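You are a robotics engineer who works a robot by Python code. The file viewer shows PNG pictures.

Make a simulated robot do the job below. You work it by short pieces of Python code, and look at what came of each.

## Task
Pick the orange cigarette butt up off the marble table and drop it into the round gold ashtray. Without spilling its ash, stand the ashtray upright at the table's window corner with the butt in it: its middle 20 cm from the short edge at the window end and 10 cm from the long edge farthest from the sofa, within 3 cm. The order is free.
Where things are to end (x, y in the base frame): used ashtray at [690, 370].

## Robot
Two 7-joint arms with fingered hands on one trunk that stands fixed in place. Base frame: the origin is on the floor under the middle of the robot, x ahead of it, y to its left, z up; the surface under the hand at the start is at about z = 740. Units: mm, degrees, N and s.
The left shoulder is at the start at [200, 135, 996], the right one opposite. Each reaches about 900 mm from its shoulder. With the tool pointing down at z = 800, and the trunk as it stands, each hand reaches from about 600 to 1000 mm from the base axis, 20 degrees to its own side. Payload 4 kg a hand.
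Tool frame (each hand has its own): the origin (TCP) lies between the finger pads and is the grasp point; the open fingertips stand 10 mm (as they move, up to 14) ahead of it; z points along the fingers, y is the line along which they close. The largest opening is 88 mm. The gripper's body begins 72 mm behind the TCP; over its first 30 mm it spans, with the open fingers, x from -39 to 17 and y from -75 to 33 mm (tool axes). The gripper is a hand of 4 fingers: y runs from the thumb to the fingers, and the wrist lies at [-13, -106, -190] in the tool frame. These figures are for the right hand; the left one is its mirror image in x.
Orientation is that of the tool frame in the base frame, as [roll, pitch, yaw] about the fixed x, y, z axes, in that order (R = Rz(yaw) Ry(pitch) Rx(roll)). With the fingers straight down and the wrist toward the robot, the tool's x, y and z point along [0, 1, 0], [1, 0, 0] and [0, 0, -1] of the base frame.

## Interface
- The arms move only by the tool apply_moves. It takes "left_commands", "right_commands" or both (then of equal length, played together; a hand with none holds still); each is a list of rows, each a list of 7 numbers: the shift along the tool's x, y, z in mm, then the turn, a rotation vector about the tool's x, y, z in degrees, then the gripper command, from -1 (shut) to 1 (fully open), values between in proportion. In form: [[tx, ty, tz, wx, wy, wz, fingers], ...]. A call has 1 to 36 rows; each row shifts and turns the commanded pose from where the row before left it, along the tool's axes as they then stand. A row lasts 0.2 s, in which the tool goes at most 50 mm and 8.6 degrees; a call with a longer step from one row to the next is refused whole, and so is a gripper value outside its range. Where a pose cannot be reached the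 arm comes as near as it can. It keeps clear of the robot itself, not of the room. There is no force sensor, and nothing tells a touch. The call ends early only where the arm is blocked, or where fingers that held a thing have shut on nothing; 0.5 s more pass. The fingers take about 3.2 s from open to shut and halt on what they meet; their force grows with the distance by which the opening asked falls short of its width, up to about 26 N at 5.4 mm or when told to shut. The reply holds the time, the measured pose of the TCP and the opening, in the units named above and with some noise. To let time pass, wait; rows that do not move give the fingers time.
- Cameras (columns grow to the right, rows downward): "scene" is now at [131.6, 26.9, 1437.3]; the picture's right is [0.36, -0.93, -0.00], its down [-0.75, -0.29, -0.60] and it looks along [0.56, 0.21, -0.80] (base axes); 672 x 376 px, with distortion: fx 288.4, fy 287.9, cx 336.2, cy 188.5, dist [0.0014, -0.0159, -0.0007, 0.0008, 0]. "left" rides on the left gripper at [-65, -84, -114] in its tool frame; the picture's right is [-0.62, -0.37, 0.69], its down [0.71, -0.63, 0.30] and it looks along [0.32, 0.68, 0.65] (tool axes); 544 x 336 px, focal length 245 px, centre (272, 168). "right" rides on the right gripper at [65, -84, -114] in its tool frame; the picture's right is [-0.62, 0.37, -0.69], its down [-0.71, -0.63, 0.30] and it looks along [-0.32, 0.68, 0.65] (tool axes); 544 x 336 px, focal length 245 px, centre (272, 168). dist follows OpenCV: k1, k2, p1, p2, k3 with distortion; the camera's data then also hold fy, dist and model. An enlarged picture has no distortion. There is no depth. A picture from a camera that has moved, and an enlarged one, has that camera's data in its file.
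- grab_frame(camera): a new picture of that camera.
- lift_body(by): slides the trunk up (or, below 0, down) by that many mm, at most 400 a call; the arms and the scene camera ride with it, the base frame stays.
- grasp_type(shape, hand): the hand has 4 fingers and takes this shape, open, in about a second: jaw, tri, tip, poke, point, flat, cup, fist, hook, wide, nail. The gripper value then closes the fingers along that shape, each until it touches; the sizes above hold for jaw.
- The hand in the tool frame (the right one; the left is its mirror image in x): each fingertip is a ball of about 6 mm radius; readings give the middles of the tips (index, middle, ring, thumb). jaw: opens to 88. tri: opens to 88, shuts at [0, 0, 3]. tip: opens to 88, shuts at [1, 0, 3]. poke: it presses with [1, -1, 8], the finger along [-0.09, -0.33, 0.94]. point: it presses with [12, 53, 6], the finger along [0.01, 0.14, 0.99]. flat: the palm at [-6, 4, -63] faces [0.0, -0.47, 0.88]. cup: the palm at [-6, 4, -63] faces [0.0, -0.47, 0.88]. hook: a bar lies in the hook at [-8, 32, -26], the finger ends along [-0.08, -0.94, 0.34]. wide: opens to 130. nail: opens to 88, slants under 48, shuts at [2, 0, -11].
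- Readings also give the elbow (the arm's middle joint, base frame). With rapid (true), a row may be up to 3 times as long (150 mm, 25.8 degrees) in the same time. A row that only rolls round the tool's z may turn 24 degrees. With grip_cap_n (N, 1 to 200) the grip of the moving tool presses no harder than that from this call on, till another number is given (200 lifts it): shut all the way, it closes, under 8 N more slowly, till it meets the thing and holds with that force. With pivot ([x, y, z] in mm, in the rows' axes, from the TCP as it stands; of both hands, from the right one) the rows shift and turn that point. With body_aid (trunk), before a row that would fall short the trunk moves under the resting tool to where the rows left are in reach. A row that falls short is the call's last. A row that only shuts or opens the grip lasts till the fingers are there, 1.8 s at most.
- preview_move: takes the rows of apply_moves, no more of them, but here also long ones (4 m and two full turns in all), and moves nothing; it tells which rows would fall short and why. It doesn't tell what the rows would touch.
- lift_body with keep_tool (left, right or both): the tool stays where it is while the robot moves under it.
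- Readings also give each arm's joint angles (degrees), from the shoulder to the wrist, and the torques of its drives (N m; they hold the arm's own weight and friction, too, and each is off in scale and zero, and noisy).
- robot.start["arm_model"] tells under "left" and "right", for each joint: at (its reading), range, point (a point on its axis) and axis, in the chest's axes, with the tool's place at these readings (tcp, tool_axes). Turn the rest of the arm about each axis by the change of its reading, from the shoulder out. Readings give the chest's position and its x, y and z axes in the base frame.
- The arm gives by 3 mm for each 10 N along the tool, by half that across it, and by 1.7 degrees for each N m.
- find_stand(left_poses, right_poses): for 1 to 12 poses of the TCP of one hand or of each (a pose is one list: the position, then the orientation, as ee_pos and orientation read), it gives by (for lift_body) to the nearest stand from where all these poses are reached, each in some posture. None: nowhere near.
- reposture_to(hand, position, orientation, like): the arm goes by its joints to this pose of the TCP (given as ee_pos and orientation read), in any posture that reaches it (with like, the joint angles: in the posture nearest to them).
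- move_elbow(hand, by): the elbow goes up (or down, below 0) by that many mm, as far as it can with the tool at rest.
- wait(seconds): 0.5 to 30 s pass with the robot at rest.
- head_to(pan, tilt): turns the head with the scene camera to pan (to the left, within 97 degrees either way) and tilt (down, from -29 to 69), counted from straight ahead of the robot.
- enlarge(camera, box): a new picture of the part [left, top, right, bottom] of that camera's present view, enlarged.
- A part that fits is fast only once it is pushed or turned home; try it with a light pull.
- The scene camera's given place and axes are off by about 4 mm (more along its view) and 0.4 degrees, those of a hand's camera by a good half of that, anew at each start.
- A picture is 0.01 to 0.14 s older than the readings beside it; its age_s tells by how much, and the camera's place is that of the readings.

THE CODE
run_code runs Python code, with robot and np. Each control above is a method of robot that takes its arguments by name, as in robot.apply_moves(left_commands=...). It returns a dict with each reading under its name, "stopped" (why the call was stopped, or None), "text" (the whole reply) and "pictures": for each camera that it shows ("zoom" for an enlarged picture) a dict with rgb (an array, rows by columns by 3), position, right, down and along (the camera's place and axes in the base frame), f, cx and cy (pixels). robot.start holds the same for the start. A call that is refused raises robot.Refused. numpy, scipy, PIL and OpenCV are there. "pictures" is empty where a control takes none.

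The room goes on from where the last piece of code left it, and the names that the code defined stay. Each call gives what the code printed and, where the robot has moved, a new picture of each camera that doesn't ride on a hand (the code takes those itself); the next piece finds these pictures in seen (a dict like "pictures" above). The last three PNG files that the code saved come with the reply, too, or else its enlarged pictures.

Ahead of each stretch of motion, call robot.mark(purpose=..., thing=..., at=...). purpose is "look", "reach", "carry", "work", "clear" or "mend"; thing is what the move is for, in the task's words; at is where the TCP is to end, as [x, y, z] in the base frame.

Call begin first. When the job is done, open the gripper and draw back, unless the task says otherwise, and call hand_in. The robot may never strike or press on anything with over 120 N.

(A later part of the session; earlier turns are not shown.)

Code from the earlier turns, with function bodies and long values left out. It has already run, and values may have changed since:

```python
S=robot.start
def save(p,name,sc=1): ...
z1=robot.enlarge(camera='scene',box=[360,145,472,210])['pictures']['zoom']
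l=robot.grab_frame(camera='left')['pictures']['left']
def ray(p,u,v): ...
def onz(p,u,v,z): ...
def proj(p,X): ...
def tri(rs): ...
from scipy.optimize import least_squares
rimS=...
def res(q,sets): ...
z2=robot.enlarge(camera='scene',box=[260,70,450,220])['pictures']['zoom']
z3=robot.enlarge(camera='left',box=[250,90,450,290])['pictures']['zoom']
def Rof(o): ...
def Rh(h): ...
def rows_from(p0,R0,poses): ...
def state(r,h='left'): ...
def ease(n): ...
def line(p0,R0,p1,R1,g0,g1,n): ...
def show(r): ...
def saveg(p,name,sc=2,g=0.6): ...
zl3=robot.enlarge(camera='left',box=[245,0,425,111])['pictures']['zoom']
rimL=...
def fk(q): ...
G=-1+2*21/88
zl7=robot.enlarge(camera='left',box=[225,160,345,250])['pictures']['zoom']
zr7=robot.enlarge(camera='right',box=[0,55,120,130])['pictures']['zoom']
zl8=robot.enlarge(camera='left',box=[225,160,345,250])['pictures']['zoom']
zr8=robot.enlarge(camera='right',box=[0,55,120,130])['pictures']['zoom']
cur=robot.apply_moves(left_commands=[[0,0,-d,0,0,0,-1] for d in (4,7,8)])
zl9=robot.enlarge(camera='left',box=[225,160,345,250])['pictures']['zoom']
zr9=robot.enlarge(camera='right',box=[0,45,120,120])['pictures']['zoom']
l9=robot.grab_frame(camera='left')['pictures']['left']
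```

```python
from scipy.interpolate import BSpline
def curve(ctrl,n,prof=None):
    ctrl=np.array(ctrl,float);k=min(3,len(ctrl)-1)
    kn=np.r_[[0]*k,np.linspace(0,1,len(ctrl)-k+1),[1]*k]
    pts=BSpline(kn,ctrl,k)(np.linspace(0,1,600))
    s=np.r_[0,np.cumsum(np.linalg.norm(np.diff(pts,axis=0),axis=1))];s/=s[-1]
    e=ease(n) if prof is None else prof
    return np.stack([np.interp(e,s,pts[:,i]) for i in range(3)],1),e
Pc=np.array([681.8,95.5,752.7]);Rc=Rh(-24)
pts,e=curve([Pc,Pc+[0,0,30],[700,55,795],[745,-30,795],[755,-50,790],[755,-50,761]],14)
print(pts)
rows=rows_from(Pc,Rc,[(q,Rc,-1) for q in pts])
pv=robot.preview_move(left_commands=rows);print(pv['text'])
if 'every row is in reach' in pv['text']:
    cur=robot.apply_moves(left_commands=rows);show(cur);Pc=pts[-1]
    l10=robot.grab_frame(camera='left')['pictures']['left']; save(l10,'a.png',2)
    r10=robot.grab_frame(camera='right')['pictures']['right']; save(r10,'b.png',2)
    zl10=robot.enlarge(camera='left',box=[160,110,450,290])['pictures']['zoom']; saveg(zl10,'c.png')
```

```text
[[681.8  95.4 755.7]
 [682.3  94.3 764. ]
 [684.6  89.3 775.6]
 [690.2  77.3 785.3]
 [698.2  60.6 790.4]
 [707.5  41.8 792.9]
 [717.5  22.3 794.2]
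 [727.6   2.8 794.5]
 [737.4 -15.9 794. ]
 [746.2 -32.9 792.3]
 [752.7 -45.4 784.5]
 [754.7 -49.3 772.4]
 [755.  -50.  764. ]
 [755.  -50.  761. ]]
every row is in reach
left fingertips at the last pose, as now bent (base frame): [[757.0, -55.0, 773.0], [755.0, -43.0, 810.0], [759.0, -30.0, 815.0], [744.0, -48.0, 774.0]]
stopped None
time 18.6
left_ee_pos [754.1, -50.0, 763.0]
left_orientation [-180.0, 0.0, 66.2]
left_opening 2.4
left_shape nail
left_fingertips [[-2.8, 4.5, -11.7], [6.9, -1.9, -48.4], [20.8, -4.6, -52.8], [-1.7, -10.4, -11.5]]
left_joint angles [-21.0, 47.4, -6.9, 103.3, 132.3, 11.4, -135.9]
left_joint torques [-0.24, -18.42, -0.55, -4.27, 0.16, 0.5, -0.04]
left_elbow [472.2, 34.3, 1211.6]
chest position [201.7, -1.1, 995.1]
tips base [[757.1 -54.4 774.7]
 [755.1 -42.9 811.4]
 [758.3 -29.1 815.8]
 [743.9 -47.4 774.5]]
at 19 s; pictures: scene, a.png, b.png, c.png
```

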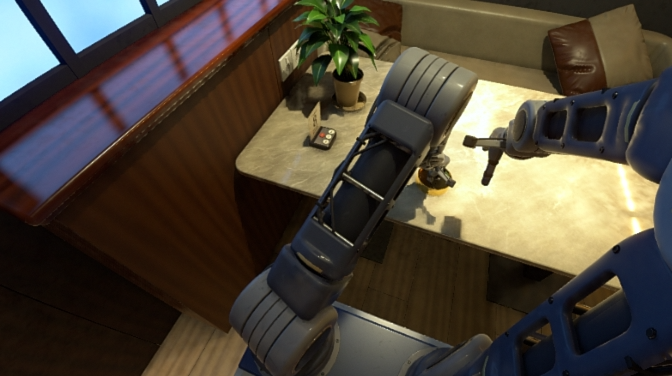

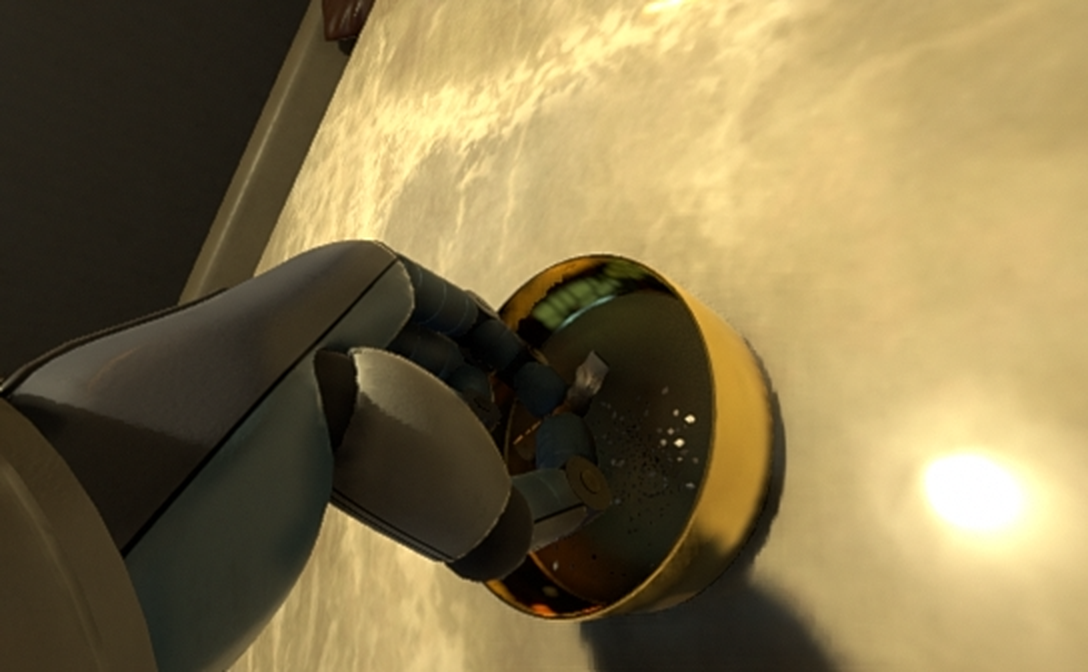

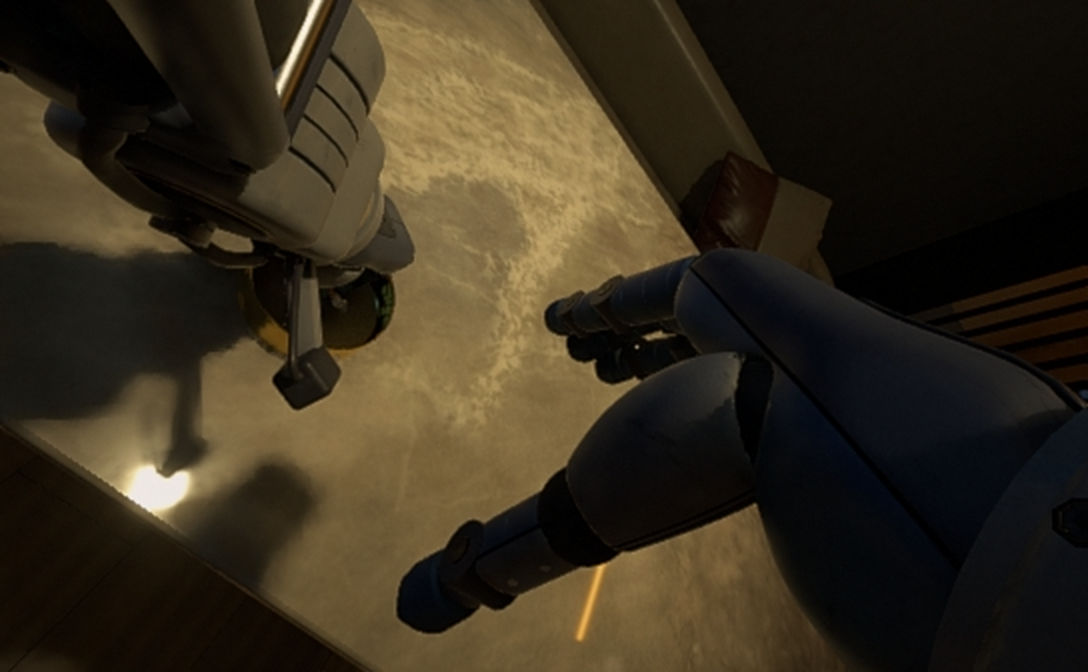

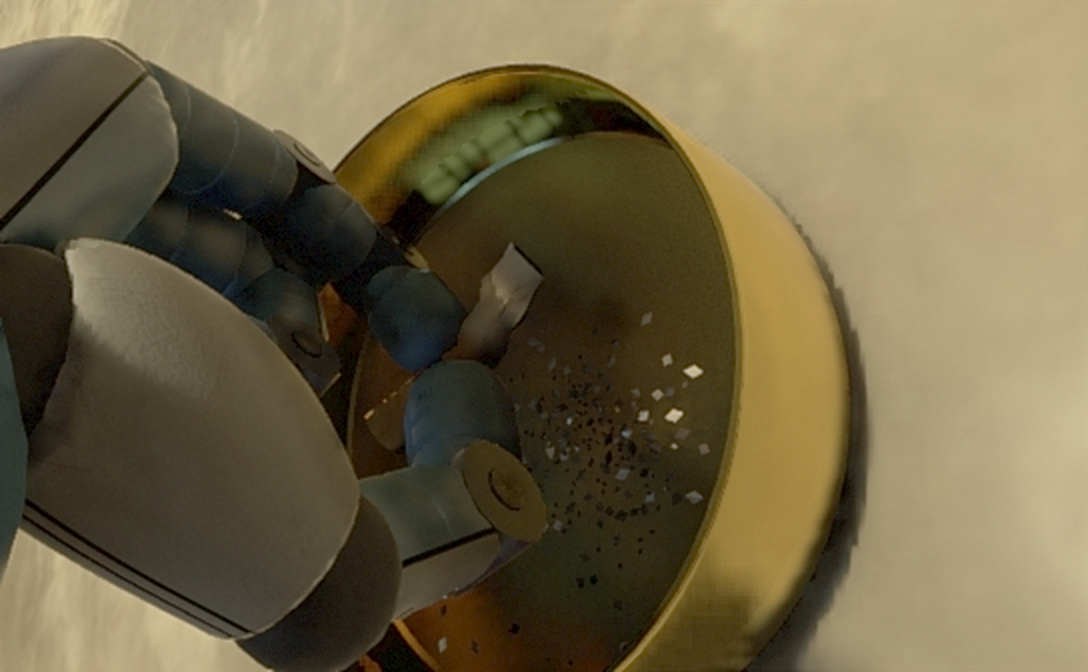

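```python
rim10=np.array([(335,168),(400,106),(470,73),(530,64),(590,76),(650,112),(700,180),(730,260),(742,360),(732,460),(704,560),(660,630)])/2
bot10=np.array([(800,240),(832,305),(848,390),(843,470),(820,555),(780,625)])/2
rim10b=np.array([(487,588),(520,611),(565,620),(610,611)])/2
for z in (766,770,774,778):
    g=least_squares(lambda q:res([q[0],q[1],z,q[2]],[(zl10,rim10),(l10,rim10b)]),[750,-50,45]);print(z,g.x,np.abs(g.fun).max())
for z in (740,744,748):
    g=least_squares(lambda q:res([q[0],q[1],z,q[2]],[(zl10,bot10)]),[750,-50,45]);print(z,g.x,np.abs(g.fun).max())
f=least_squares(res,[700,0,770,45],args=([(zl3,rimL),(zl10,rim10),(l10,rim10b)],));print(f.x,np.round(f.fun,1))
robot.mark(purpose='clear',thing='orange cigarette butt',at=[754,-53,793])
G1=-1+2*20/88
poses=[(Pc,Rc,G1)]+line(Pc,Rc,[754,-53,793],Rc,G1,0.0,4)
cur=robot.apply_moves(left_commands=rows_from(Pc,Rc,poses));show(cur);Pc=poses[-1][0]
l11=robot.grab_frame(camera='left')['pictures']['left']; save(l11,'a.png',2)
zl11=robot.enlarge(camera='left',box=[180,125,480,310])['pictures']['zoom']; saveg(zl11,'c.png')
```

```text
766 [759.3 -50.2  55.5] 0.7130402209071391
770 [755.3 -51.2  53.5] 0.6870642579937325
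774 [751.4 -52.1  51.4] 0.6610882944437222
778 [747.4 -53.1  49.4] 0.6351123304826913
740 [753.1 -51.9  52.2] 0.12775648471292556
744 [750.1 -52.6  50.6] 0.12399340780271473
748 [747.1 -53.3  49.1] 0.12023032927599075
[589.3 -26.5 880.5  76.8] [-8.1 -4.6 -0.3  3.5  5.4  6.   5.6  3.9  1.3 -1.3 -4.3 -7.2 -2.5 -2.6
 -2.4 -2.1 -1.6 -1.1 -0.4  0.1  0.7  1.1  1.6  1.8  1.5  1.9  2.1  2.1]
stopped None
time 20.7
left_ee_pos [753.0, -53.1, 793.7]
left_orientation [-179.9, -0.1, 66.2]
left_opening 42.8
left_shape nail
left_fingertips [[0.4, 26.8, -10.2], [6.7, -3.4, -40.1], [20.5, -6.0, -46.5], [0.1, -28.4, -11.0]]
left_joint angles [-17.3, 43.2, -1.3, 103.8, 127.4, 6.3, -133.1]
left_joint torques [0.13, -17.5, 0.32, -5.19, 0.02, 0.37, 0.02]
left_elbow [462.9, 52.2, 1231.1]
chest position [201.7, -1.1, 995.1]
tips base [[777.7 -63.6 803.9]
 [752.6 -45.7 833.8]
 [755.8 -32.  840.2]
 [727.1 -41.6 804.7]]
at 21 s; pictures: scene, a.png, c.png
```

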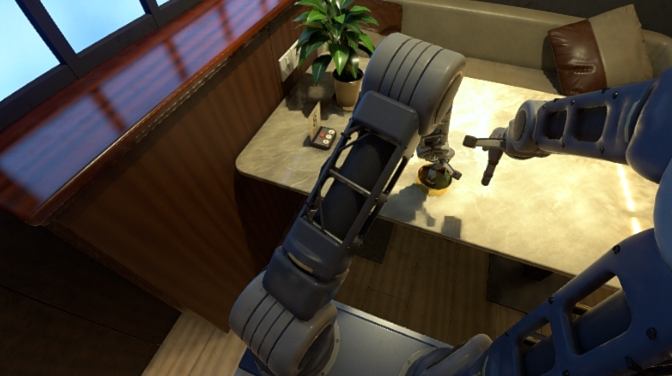

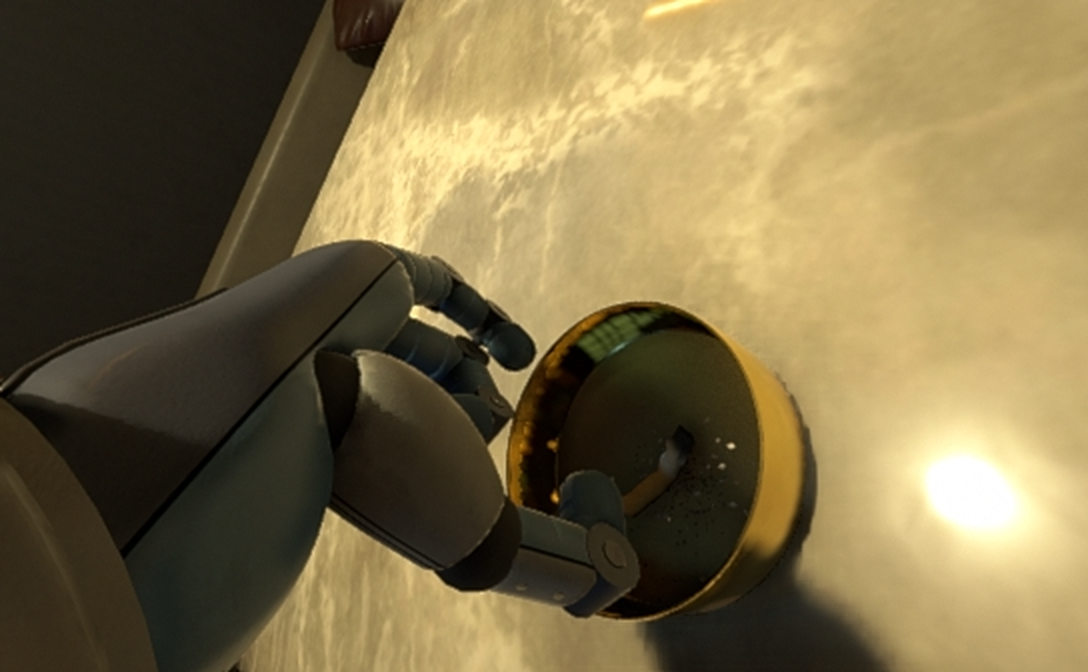

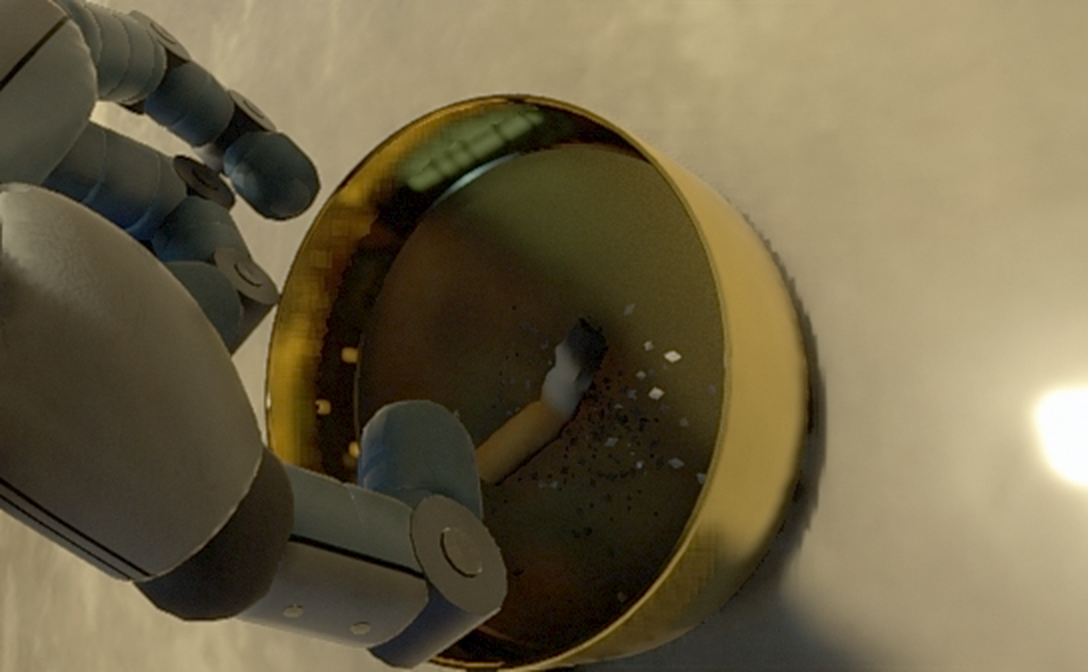

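```python
robot.mark(purpose='reach',thing='round gold ashtray',at=[752,-55,750])
cur=robot.grasp_type(shape='wide',hand='left');show(cur)
l12=robot.grab_frame(camera='left')['pictures']['left']; save(l12,'a.png',2)
zr12=robot.enlarge(camera='right',box=[70,85,250,200])['pictures']['zoom']; saveg(zr12,'b.png')
zs12=robot.enlarge(camera='scene',box=[380,140,492,205])['pictures']['zoom']; saveg(zs12,'c.png')
rim11=np.array([(266,400),(280,290),(330,195),(400,130),(500,95),(580,107),(650,152),(705,235),(728,350),(716,460),(672,565),(610,635),(550,662)])/2
for z in (770,774,778):
    g=least_squares(lambda q:res([q[0],q[1],z,q[2]],[(zl11,rim11)]),[750,-50,45]);print(z,g.x,np.abs(g.fun).max())
```

```text
stopped None
time 22.6
left_ee_pos [753.0, -53.2, 793.7]
left_orientation [-180.0, -0.1, 66.2]
left_opening 127.6
left_shape wide
left_fingertips [[-5.0, 68.9, -12.2], [10.4, 65.8, -7.9], [24.3, 62.8, -9.7], [0.4, -69.9, -11.4]]
left_joint angles [-17.3, 43.2, -1.3, 103.8, 127.4, 6.3, -133.1]
left_joint torques [-0.02, -18.4, 0.02, -4.96, 0.09, 0.49, -0.05]
left_elbow [462.9, 52.2, 1231.1]
chest position [201.7, -1.0, 995.1]
tips base [[814.  -85.6 805.9]
 [817.4 -70.3 801.6]
 [820.3 -56.3 803.4]
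 [689.2 -24.6 805.1]]
770 [753.  -50.9  52.5] 0.5795582778735167
774 [750.  -51.8  50.9] 0.5626492532169891
778 [746.9 -52.6  49.4] 0.5457402042490855
at 24 s; pictures: scene, a.png, b.png, c.png
```

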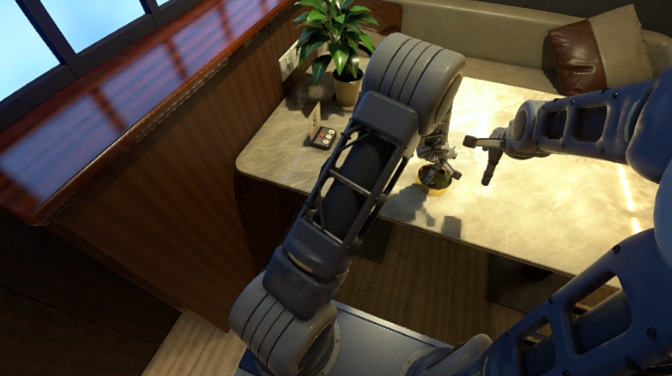

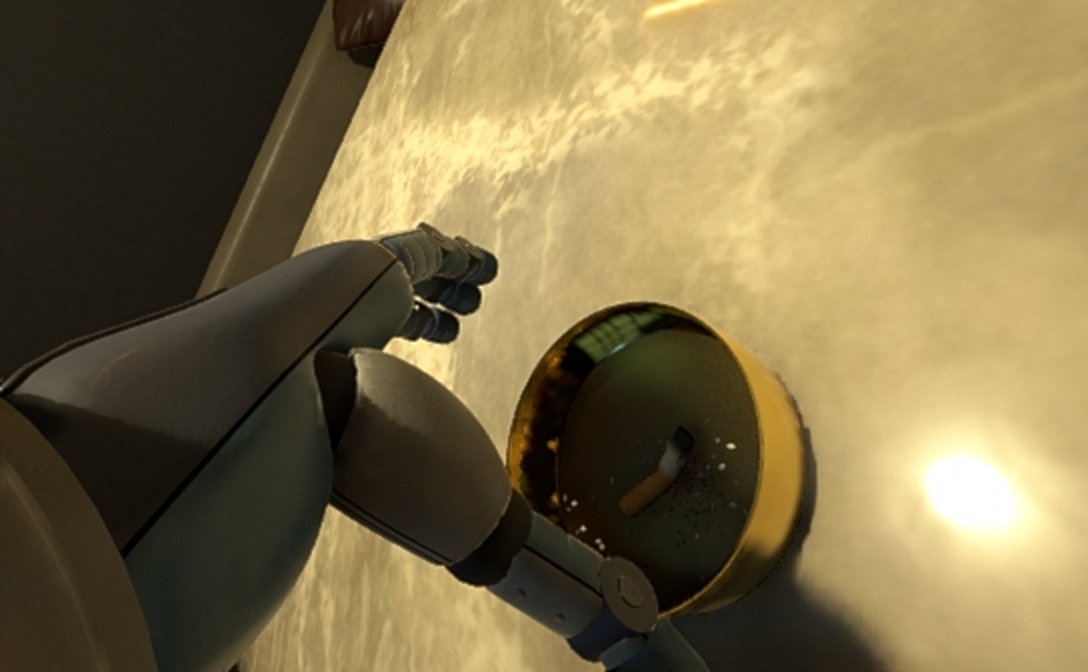

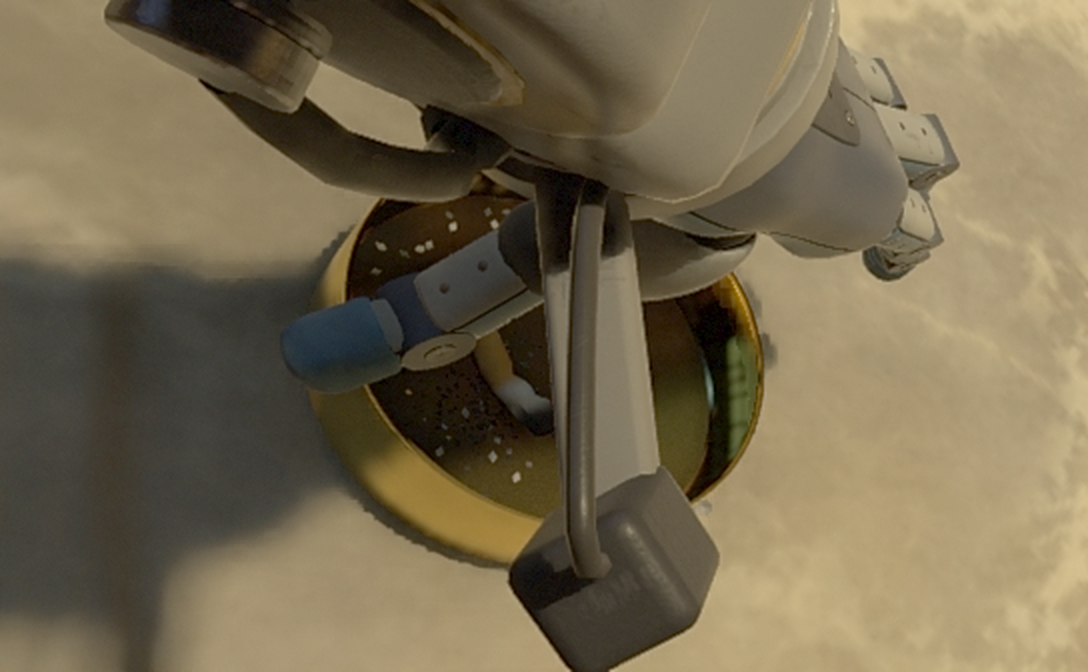

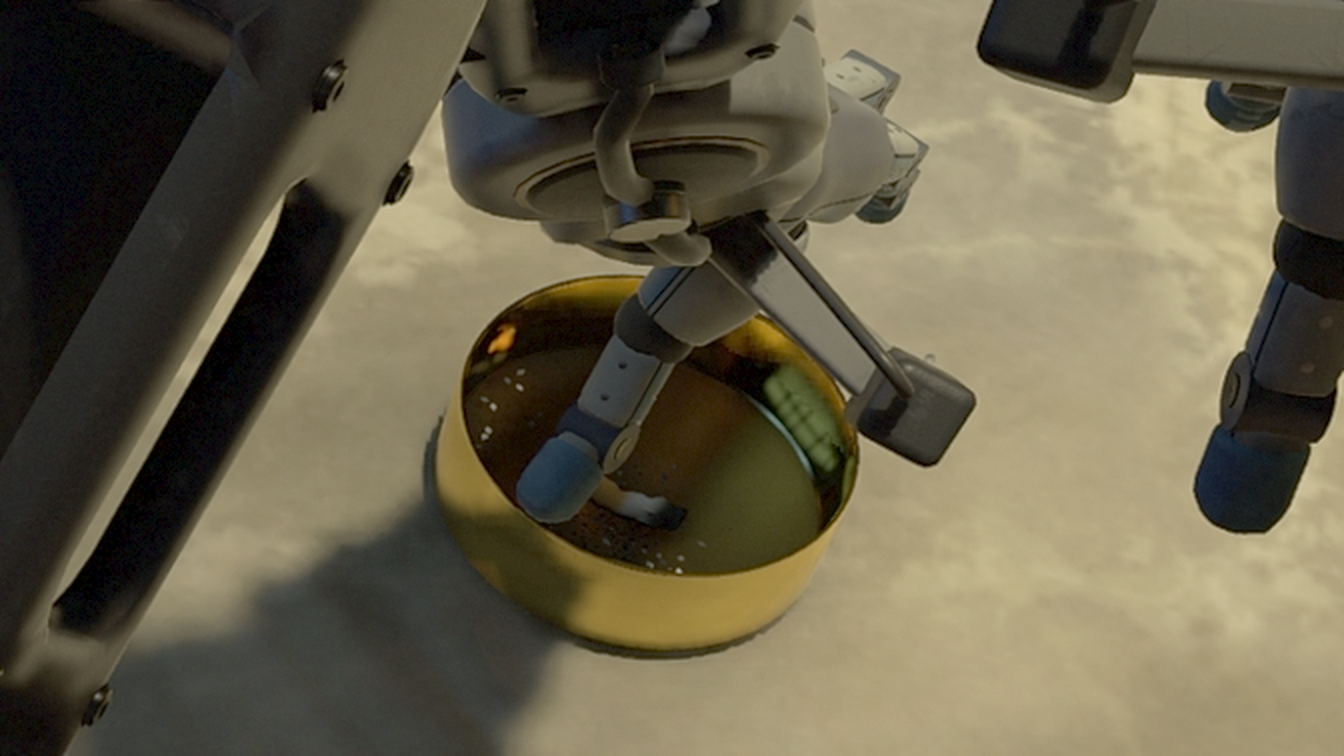

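```python
p,R=state(cur)
for n,a,b,c in [('thumbhub',(627,591),(440,352),(622,447))]:
    X,er=tri([ray(l12,a[0]/2,a[1]/2),ray(zr12,b[0]/2,b[1]/2),ray(zs12,c[0]/2,c[1]/2)]);print(n,R.inv().apply(X-p),er)
def onx(pic,pp,RR,u,v,x):
    o,d=ray(pic,u,v);o=RR.inv().apply(o-pp);d=RR.inv().apply(d);return o+d*(x-o[0])/d[0]
print('wide thumb hub',onx(l12,p,R,627/2,591/2,-9),'idx hubs',onx(l12,p,R,463/2,250/2,-12),onx(l12,p,R,432/2,236/2,-12))
p0,R0=state(S)
print('jaw thumb hub',onx(l,p0,R0,627/2,541/2,-9),'idx',onx(l,p0,R0,520/2,297/2,-12),onx(l,p0,R0,490/2,286/2,-12))
# call unit: buttons and card corners, scene zoom against left camera
for n,a,b in [('red',(254,163),(241,85)),('near btn',(263,180),(266,83)),('far btn',(277,156),(242,60)),('card top far',(247,79),(165,49)),('card top near',(219,120),(196,89))]:
    print(n,tri([ray(z2,*a),ray(z3,*b)]))
print('base near', [onz(z2,u,v,740) for u,v in [(221,192),(262,204),(276,196)]],[onz(z3,u,v,744) for u,v in [(248,131),(288,95)]])
print('ashtray by scene (rim 772)',least_squares(lambda q:res([q[0],q[1],772,q[2]],[(z1,rimS)]),[700,0,45]).x)
z13=robot.enlarge(camera='scene',box=[215,90,375,215])['pictures']['zoom']; saveg(z13,'a.png')
```

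```text
thumbhub [ -8.4 -55.7 -21. ] [np.float64(1.0758315943194612), np.float64(2.1589515476338694), np.float64(3.2082471091017752)]
wide thumb hub [ -9.  -56.1 -23.9] idx hubs [-12.   69.  -26.1] [-12.   67.  -40.1]
jaw thumb hub [ -9.  -46.6 -19.1] idx [-12.   46.2 -10.3] [-12.   43.1 -25.3]
red (array([808. , 334.8, 761. ]), [np.float64(3.0026859967708353), np.float64(3.002685996770687)])
near btn (array([781.8, 311.2, 760.2]), [np.float64(2.4394256363873885), np.float64(2.4394256363871922)])
far btn (array([834.5, 311.1, 760.9]), [np.float64(4.470226893925506), np.float64(4.470226893925541)])
card top far (array([844.8, 356.3, 867.5]), [np.float64(3.7583103235148023), np.float64(3.7583103235146513)])
card top near (array([770.6, 361.9, 856.4]), [np.float64(3.9688259115015563), np.float64(3.968825911501731)])
base near [array([756.3, 364.4, 740. ]), array([755.2, 304. , 740. ]), array([775.8, 292.1, 740. ])] [array([764.6, 370.2, 744. ]), array([759.7, 303.7, 744. ])]
ashtray by scene (rim 772) [746.7 -52.3  50.2]
at 24 s; pictures: a.png
```

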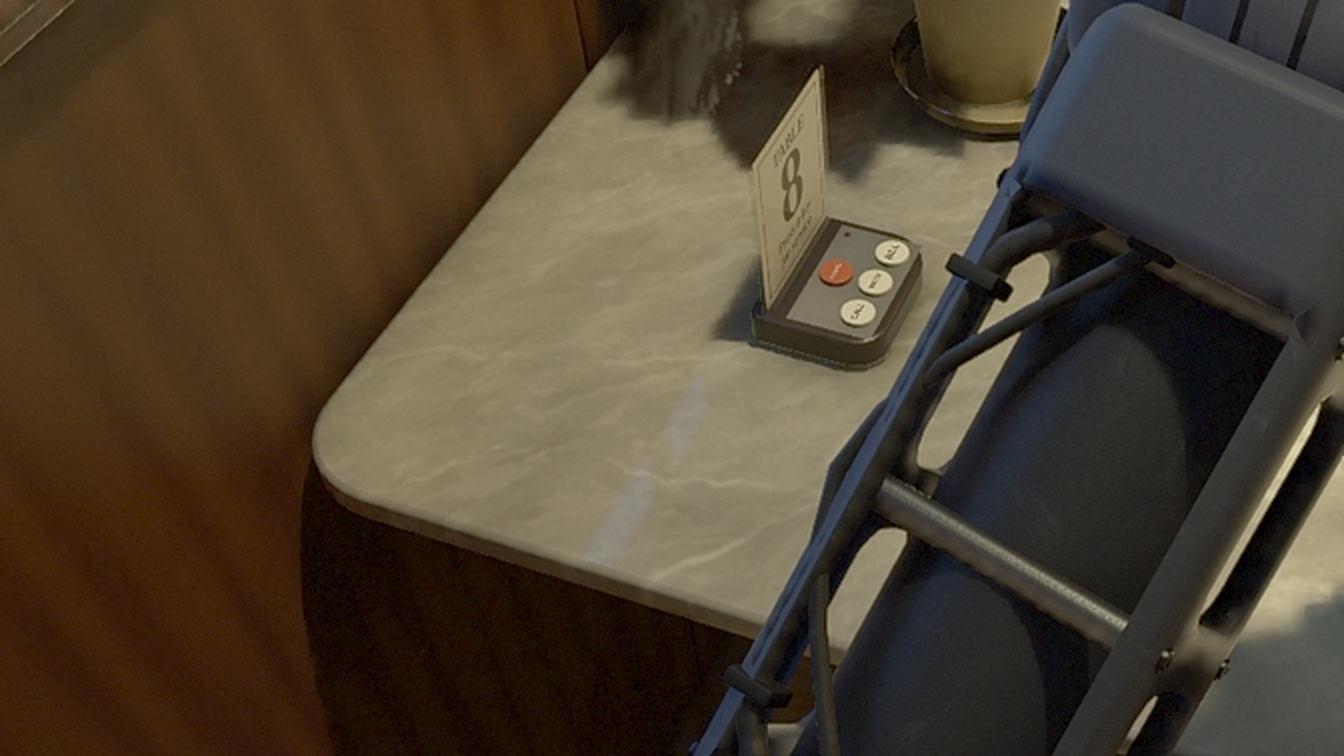

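```python
robot.mark(purpose='reach',thing='round gold ashtray',at=[748,-54,760])
poses=line(Pc,Rc,[748.3,-54.4,759.5],Rc,1,1,5)
cur=robot.apply_moves(left_commands=rows_from(Pc,Rc,poses));show(cur);Pc=poses[-1][0]
l13=robot.grab_frame(camera='left')['pictures']['left']; saveg(l13,'a.png',2)
zr13=robot.enlarge(camera='right',box=[70,85,250,200])['pictures']['zoom']; saveg(zr13,'b.png')
zs13=robot.enlarge(camera='scene',box=[380,145,492,210])['pictures']['zoom']; saveg(zs13,'c.png')
```

```text
stopped None
time 25.1
left_ee_pos [747.5, -54.8, 761.5]
left_orientation [-179.9, -0.1, 66.2]
left_opening 130.1
left_shape wide
left_fingertips [[-5.1, 69.8, -12.2], [9.8, 71.2, -10.9], [23.2, 71.4, -13.3], [0.4, -70.6, -13.2]]
left_joint angles [-23.0, 47.1, -8.5, 104.6, 134.3, 12.3, -136.6]
left_joint torques [-0.66, -18.47, -0.86, -4.55, 0.14, 0.55, -0.01]
left_elbow [464.6, 25.1, 1215.0]
chest position [201.7, -1.1, 994.6]
tips base [[809.3 -87.7 773.6]
 [816.6 -74.6 772.3]
 [822.2 -62.4 774.7]
 [683.1 -26.  774.8]]
at 25 s; pictures: scene, a.png, b.png, c.png
```

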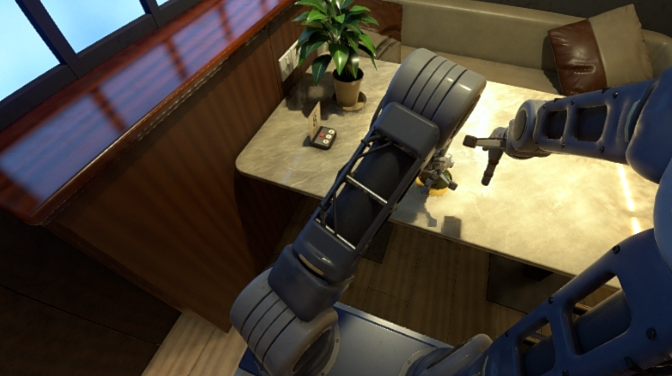

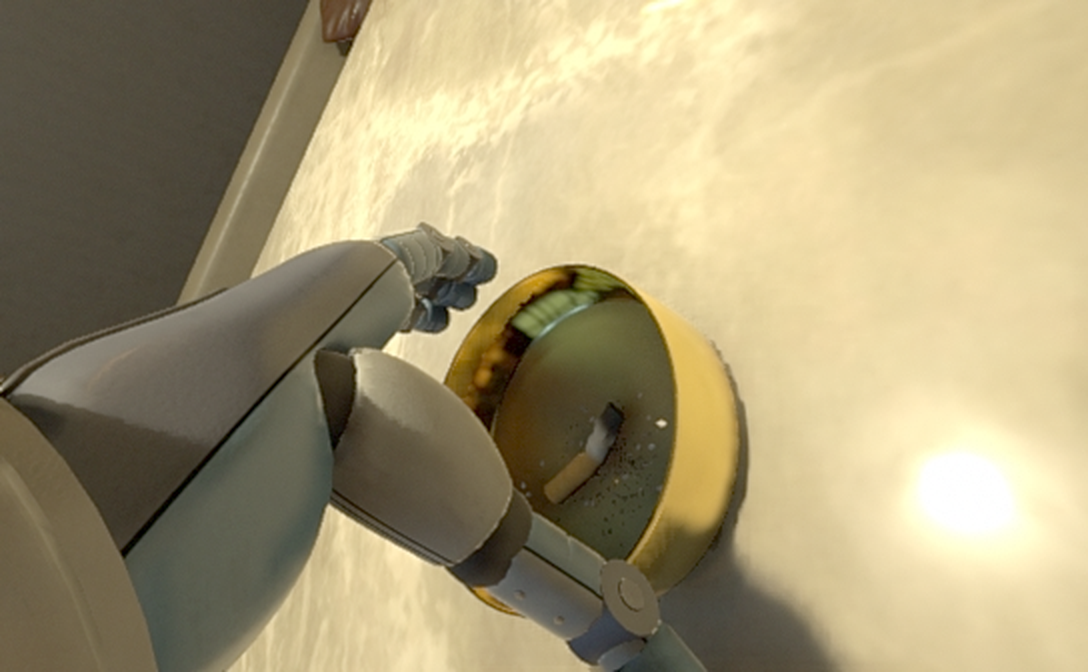

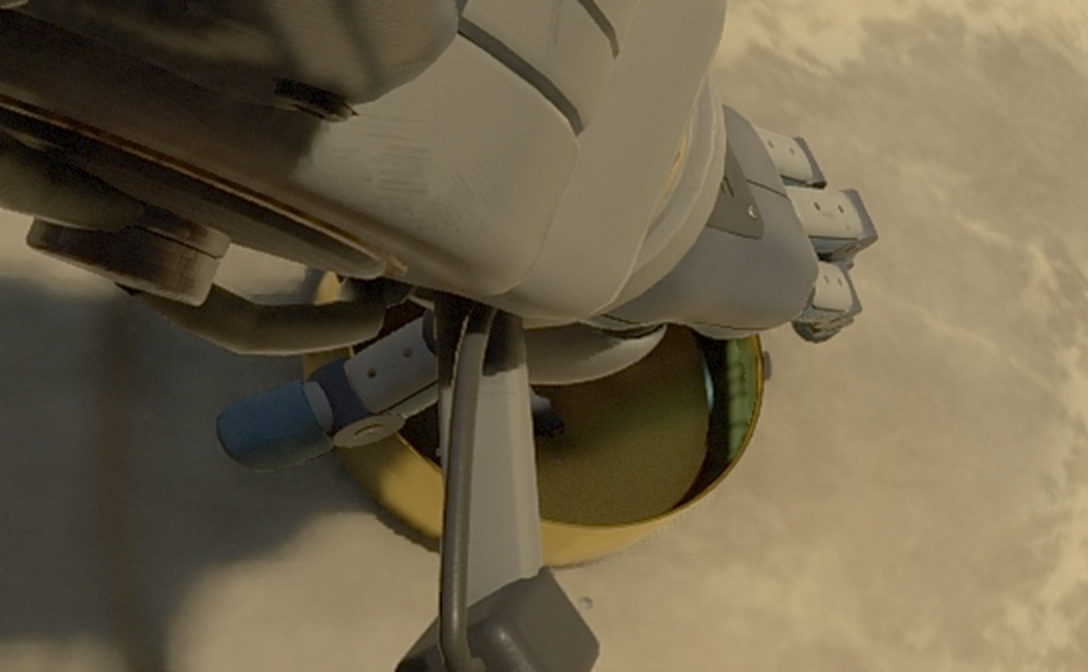

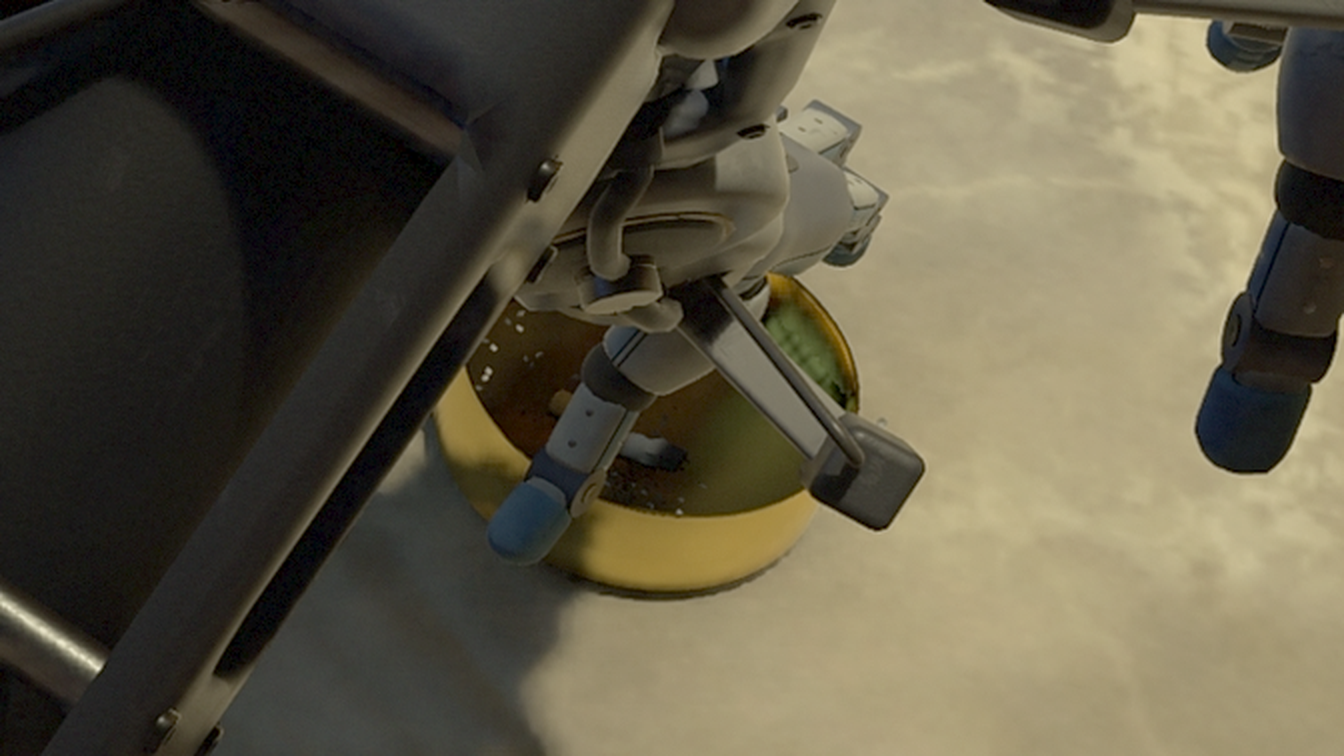

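```python
cur=robot.apply_moves(left_commands=[[0,0,2.5,0,0,0,0.9],[0,0,0,0,0,0,-1]],grip_cap_n=14);show(cur);Pc=Pc+[0,0,-2.5]
l14=robot.grab_frame(camera='left')['pictures']['left']; saveg(l14,'a.png',2)
zr14=robot.enlarge(camera='right',box=[70,85,250,200])['pictures']['zoom']; saveg(zr14,'b.png')
zs14=robot.enlarge(camera='scene',box=[380,145,492,210])['pictures']['zoom']; saveg(zs14,'c.png')
```

```text
stopped None
time 27.5
left_ee_pos [748.4, -54.5, 759.5]
left_orientation [-180.0, -0.1, 66.2]
left_opening 100.9
left_shape wide
left_fingertips [[-4.8, 54.7, -1.9], [9.4, 54.1, 0.6], [23.2, 51.9, -1.7], [-0.8, -54.0, -0.5]]
left_joint angles [-23.4, 47.4, -9.0, 104.5, 134.6, 12.7, -136.6]
left_joint torques [0.26, -18.49, -0.55, -4.37, 0.07, 0.41, -0.06]
left_elbow [470.5, 26.4, 1210.8]
chest position [201.6, -1.1, 994.7]
tips base [[796.5 -81.  761.4]
 [801.7 -67.7 758.9]
 [805.2 -54.2 761.2]
 [698.7 -33.4 760. ]]
at 29 s; pictures: scene, a.png, b.png, c.png
```

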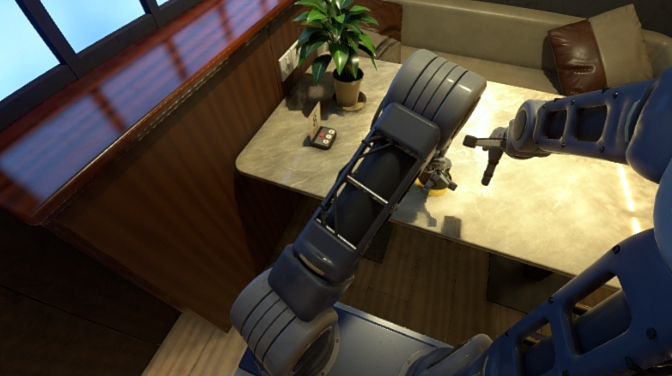

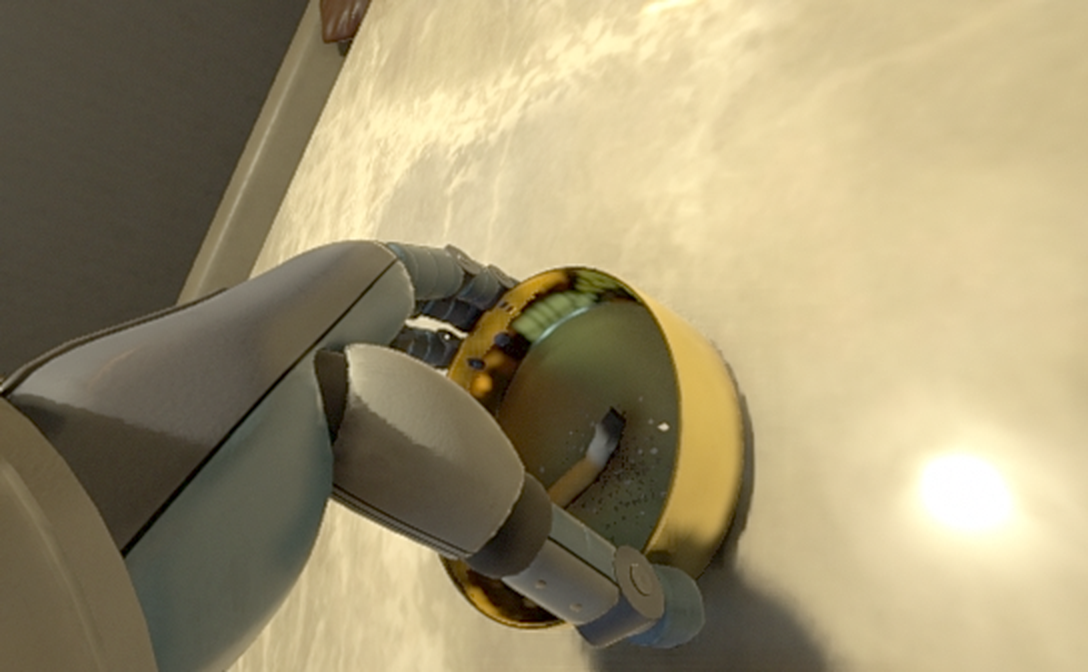

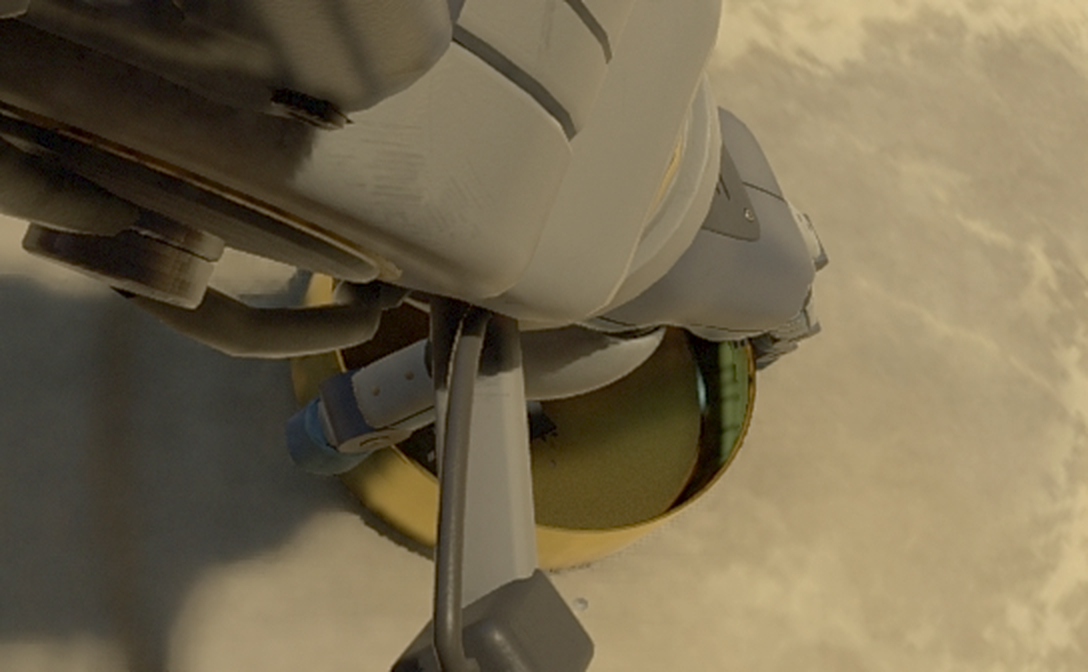

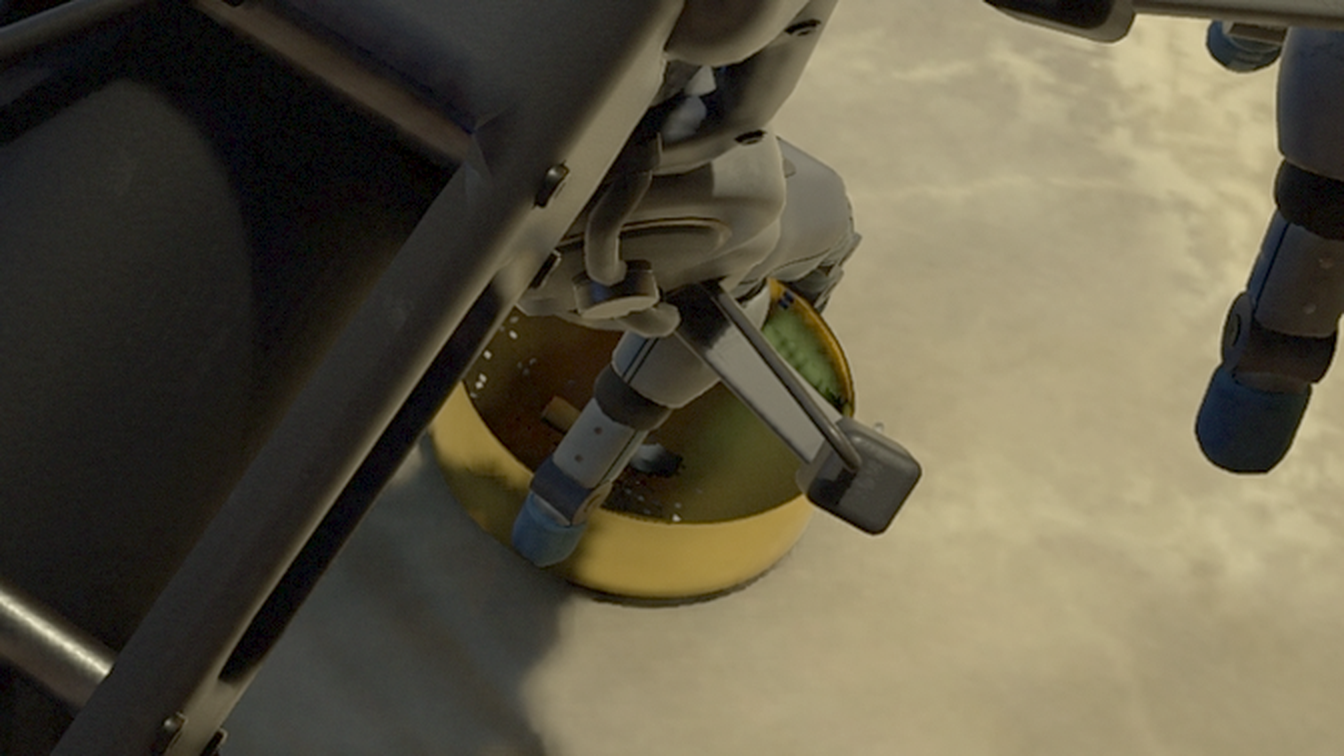

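```python
HD=32
goal=np.array([689.,370,757.5])-Rh(HD).apply([3.5,0.5,0])
robot.mark(purpose='carry',thing='round gold ashtray',at=[float(v) for v in np.round(goal)])
poses=line(Pc,Rc,Pc+[0,0,18],Rc,-1,-1,4)
cur=robot.apply_moves(left_commands=rows_from(Pc,Rc,poses));show(cur);Pc=poses[-1][0]
l15=robot.grab_frame(camera='left')['pictures']['left']; saveg(l15,'a.png',2)
zs15=robot.enlarge(camera='scene',box=[380,145,492,210])['pictures']['zoom']; saveg(zs15,'c.png')
pts,e=curve([Pc,Pc+[-3,10,14],[715,80,790],[676,230,790],[676,335,790],[goal[0]-2,goal[1],786],goal+[0,0,8]],24)
hs=-24+(HD+24)*np.clip(e/0.93,0,1)
carry=[(q,Rh(h),-1) for q,h in zip(pts,hs)]
print(np.c_[pts,hs])
rows=rows_from(Pc,Rc,carry)
print(robot.preview_move(left_commands=rows)['text'])
```

```text
stopped None
time 30.0
left_ee_pos [747.8, -54.3, 777.2]
left_orientation [-180.0, -0.1, 66.2]
left_opening 99.1
left_shape wide
left_fingertips [[-4.7, 55.9, -1.0], [9.4, 54.1, 0.6], [23.2, 51.9, -1.7], [-0.3, -55.2, -1.4]]
left_joint angles [-21.1, 45.0, -6.0, 104.7, 131.4, 10.0, -134.9]
left_joint torques [0.41, -19.27, -0.18, -5.22, -0.02, 0.46, 0.04]
left_elbow [462.5, 38.2, 1224.5]
chest position [201.7, -1.0, 994.6]
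tips base [[797.  -81.2 778.2]
 [801.1 -67.5 776.6]
 [804.6 -54.  778.9]
 [697.2 -32.3 778.6]]
[[747.9 -52.9 776.6 -23.7]
 [746.4 -47.6 780.  -22.8]
 [744.  -38.  783.2 -21.4]
 [740.6 -24.8 785.7 -19.5]
 [736.5  -8.4 787.5 -17.2]
 [731.8  10.7 788.6 -14.6]
 [726.5  32.  789.3 -11.6]
 [720.7  55.3 789.6  -8.4]
 [714.5  80.  789.8  -4.9]
 [708.  105.9 789.9  -1.3]
 [701.4 132.5 789.9   2.4]
 [695.  159.5 790.    6.1]
 [689.  186.7 790.    9.9]
 [683.9 213.7 790.   13.6]
 [680.1 240.  790.   17.2]
 [677.8 265.4 790.   20.6]
 [677.1 289.3 789.8  23.8]
 [677.8 311.3 789.4  26.8]
 [679.8 330.9 788.8  29.5]
 [683.  347.5 787.   31.8]
 [686.6 359.8 782.1  32. ]
 [689.2 365.6 774.1  32. ]
 [690.2 366.7 767.7  32. ]
 [690.4 366.8 765.5  32. ]]
every row is in reach
left fingertips at the last pose, as now bent (base frame): [[738.0, 391.0, 767.0], [731.0, 402.0, 765.0], [721.0, 413.0, 766.0], [644.0, 336.0, 767.0]]
at 31 s; pictures: scene, a.png, c.png
```

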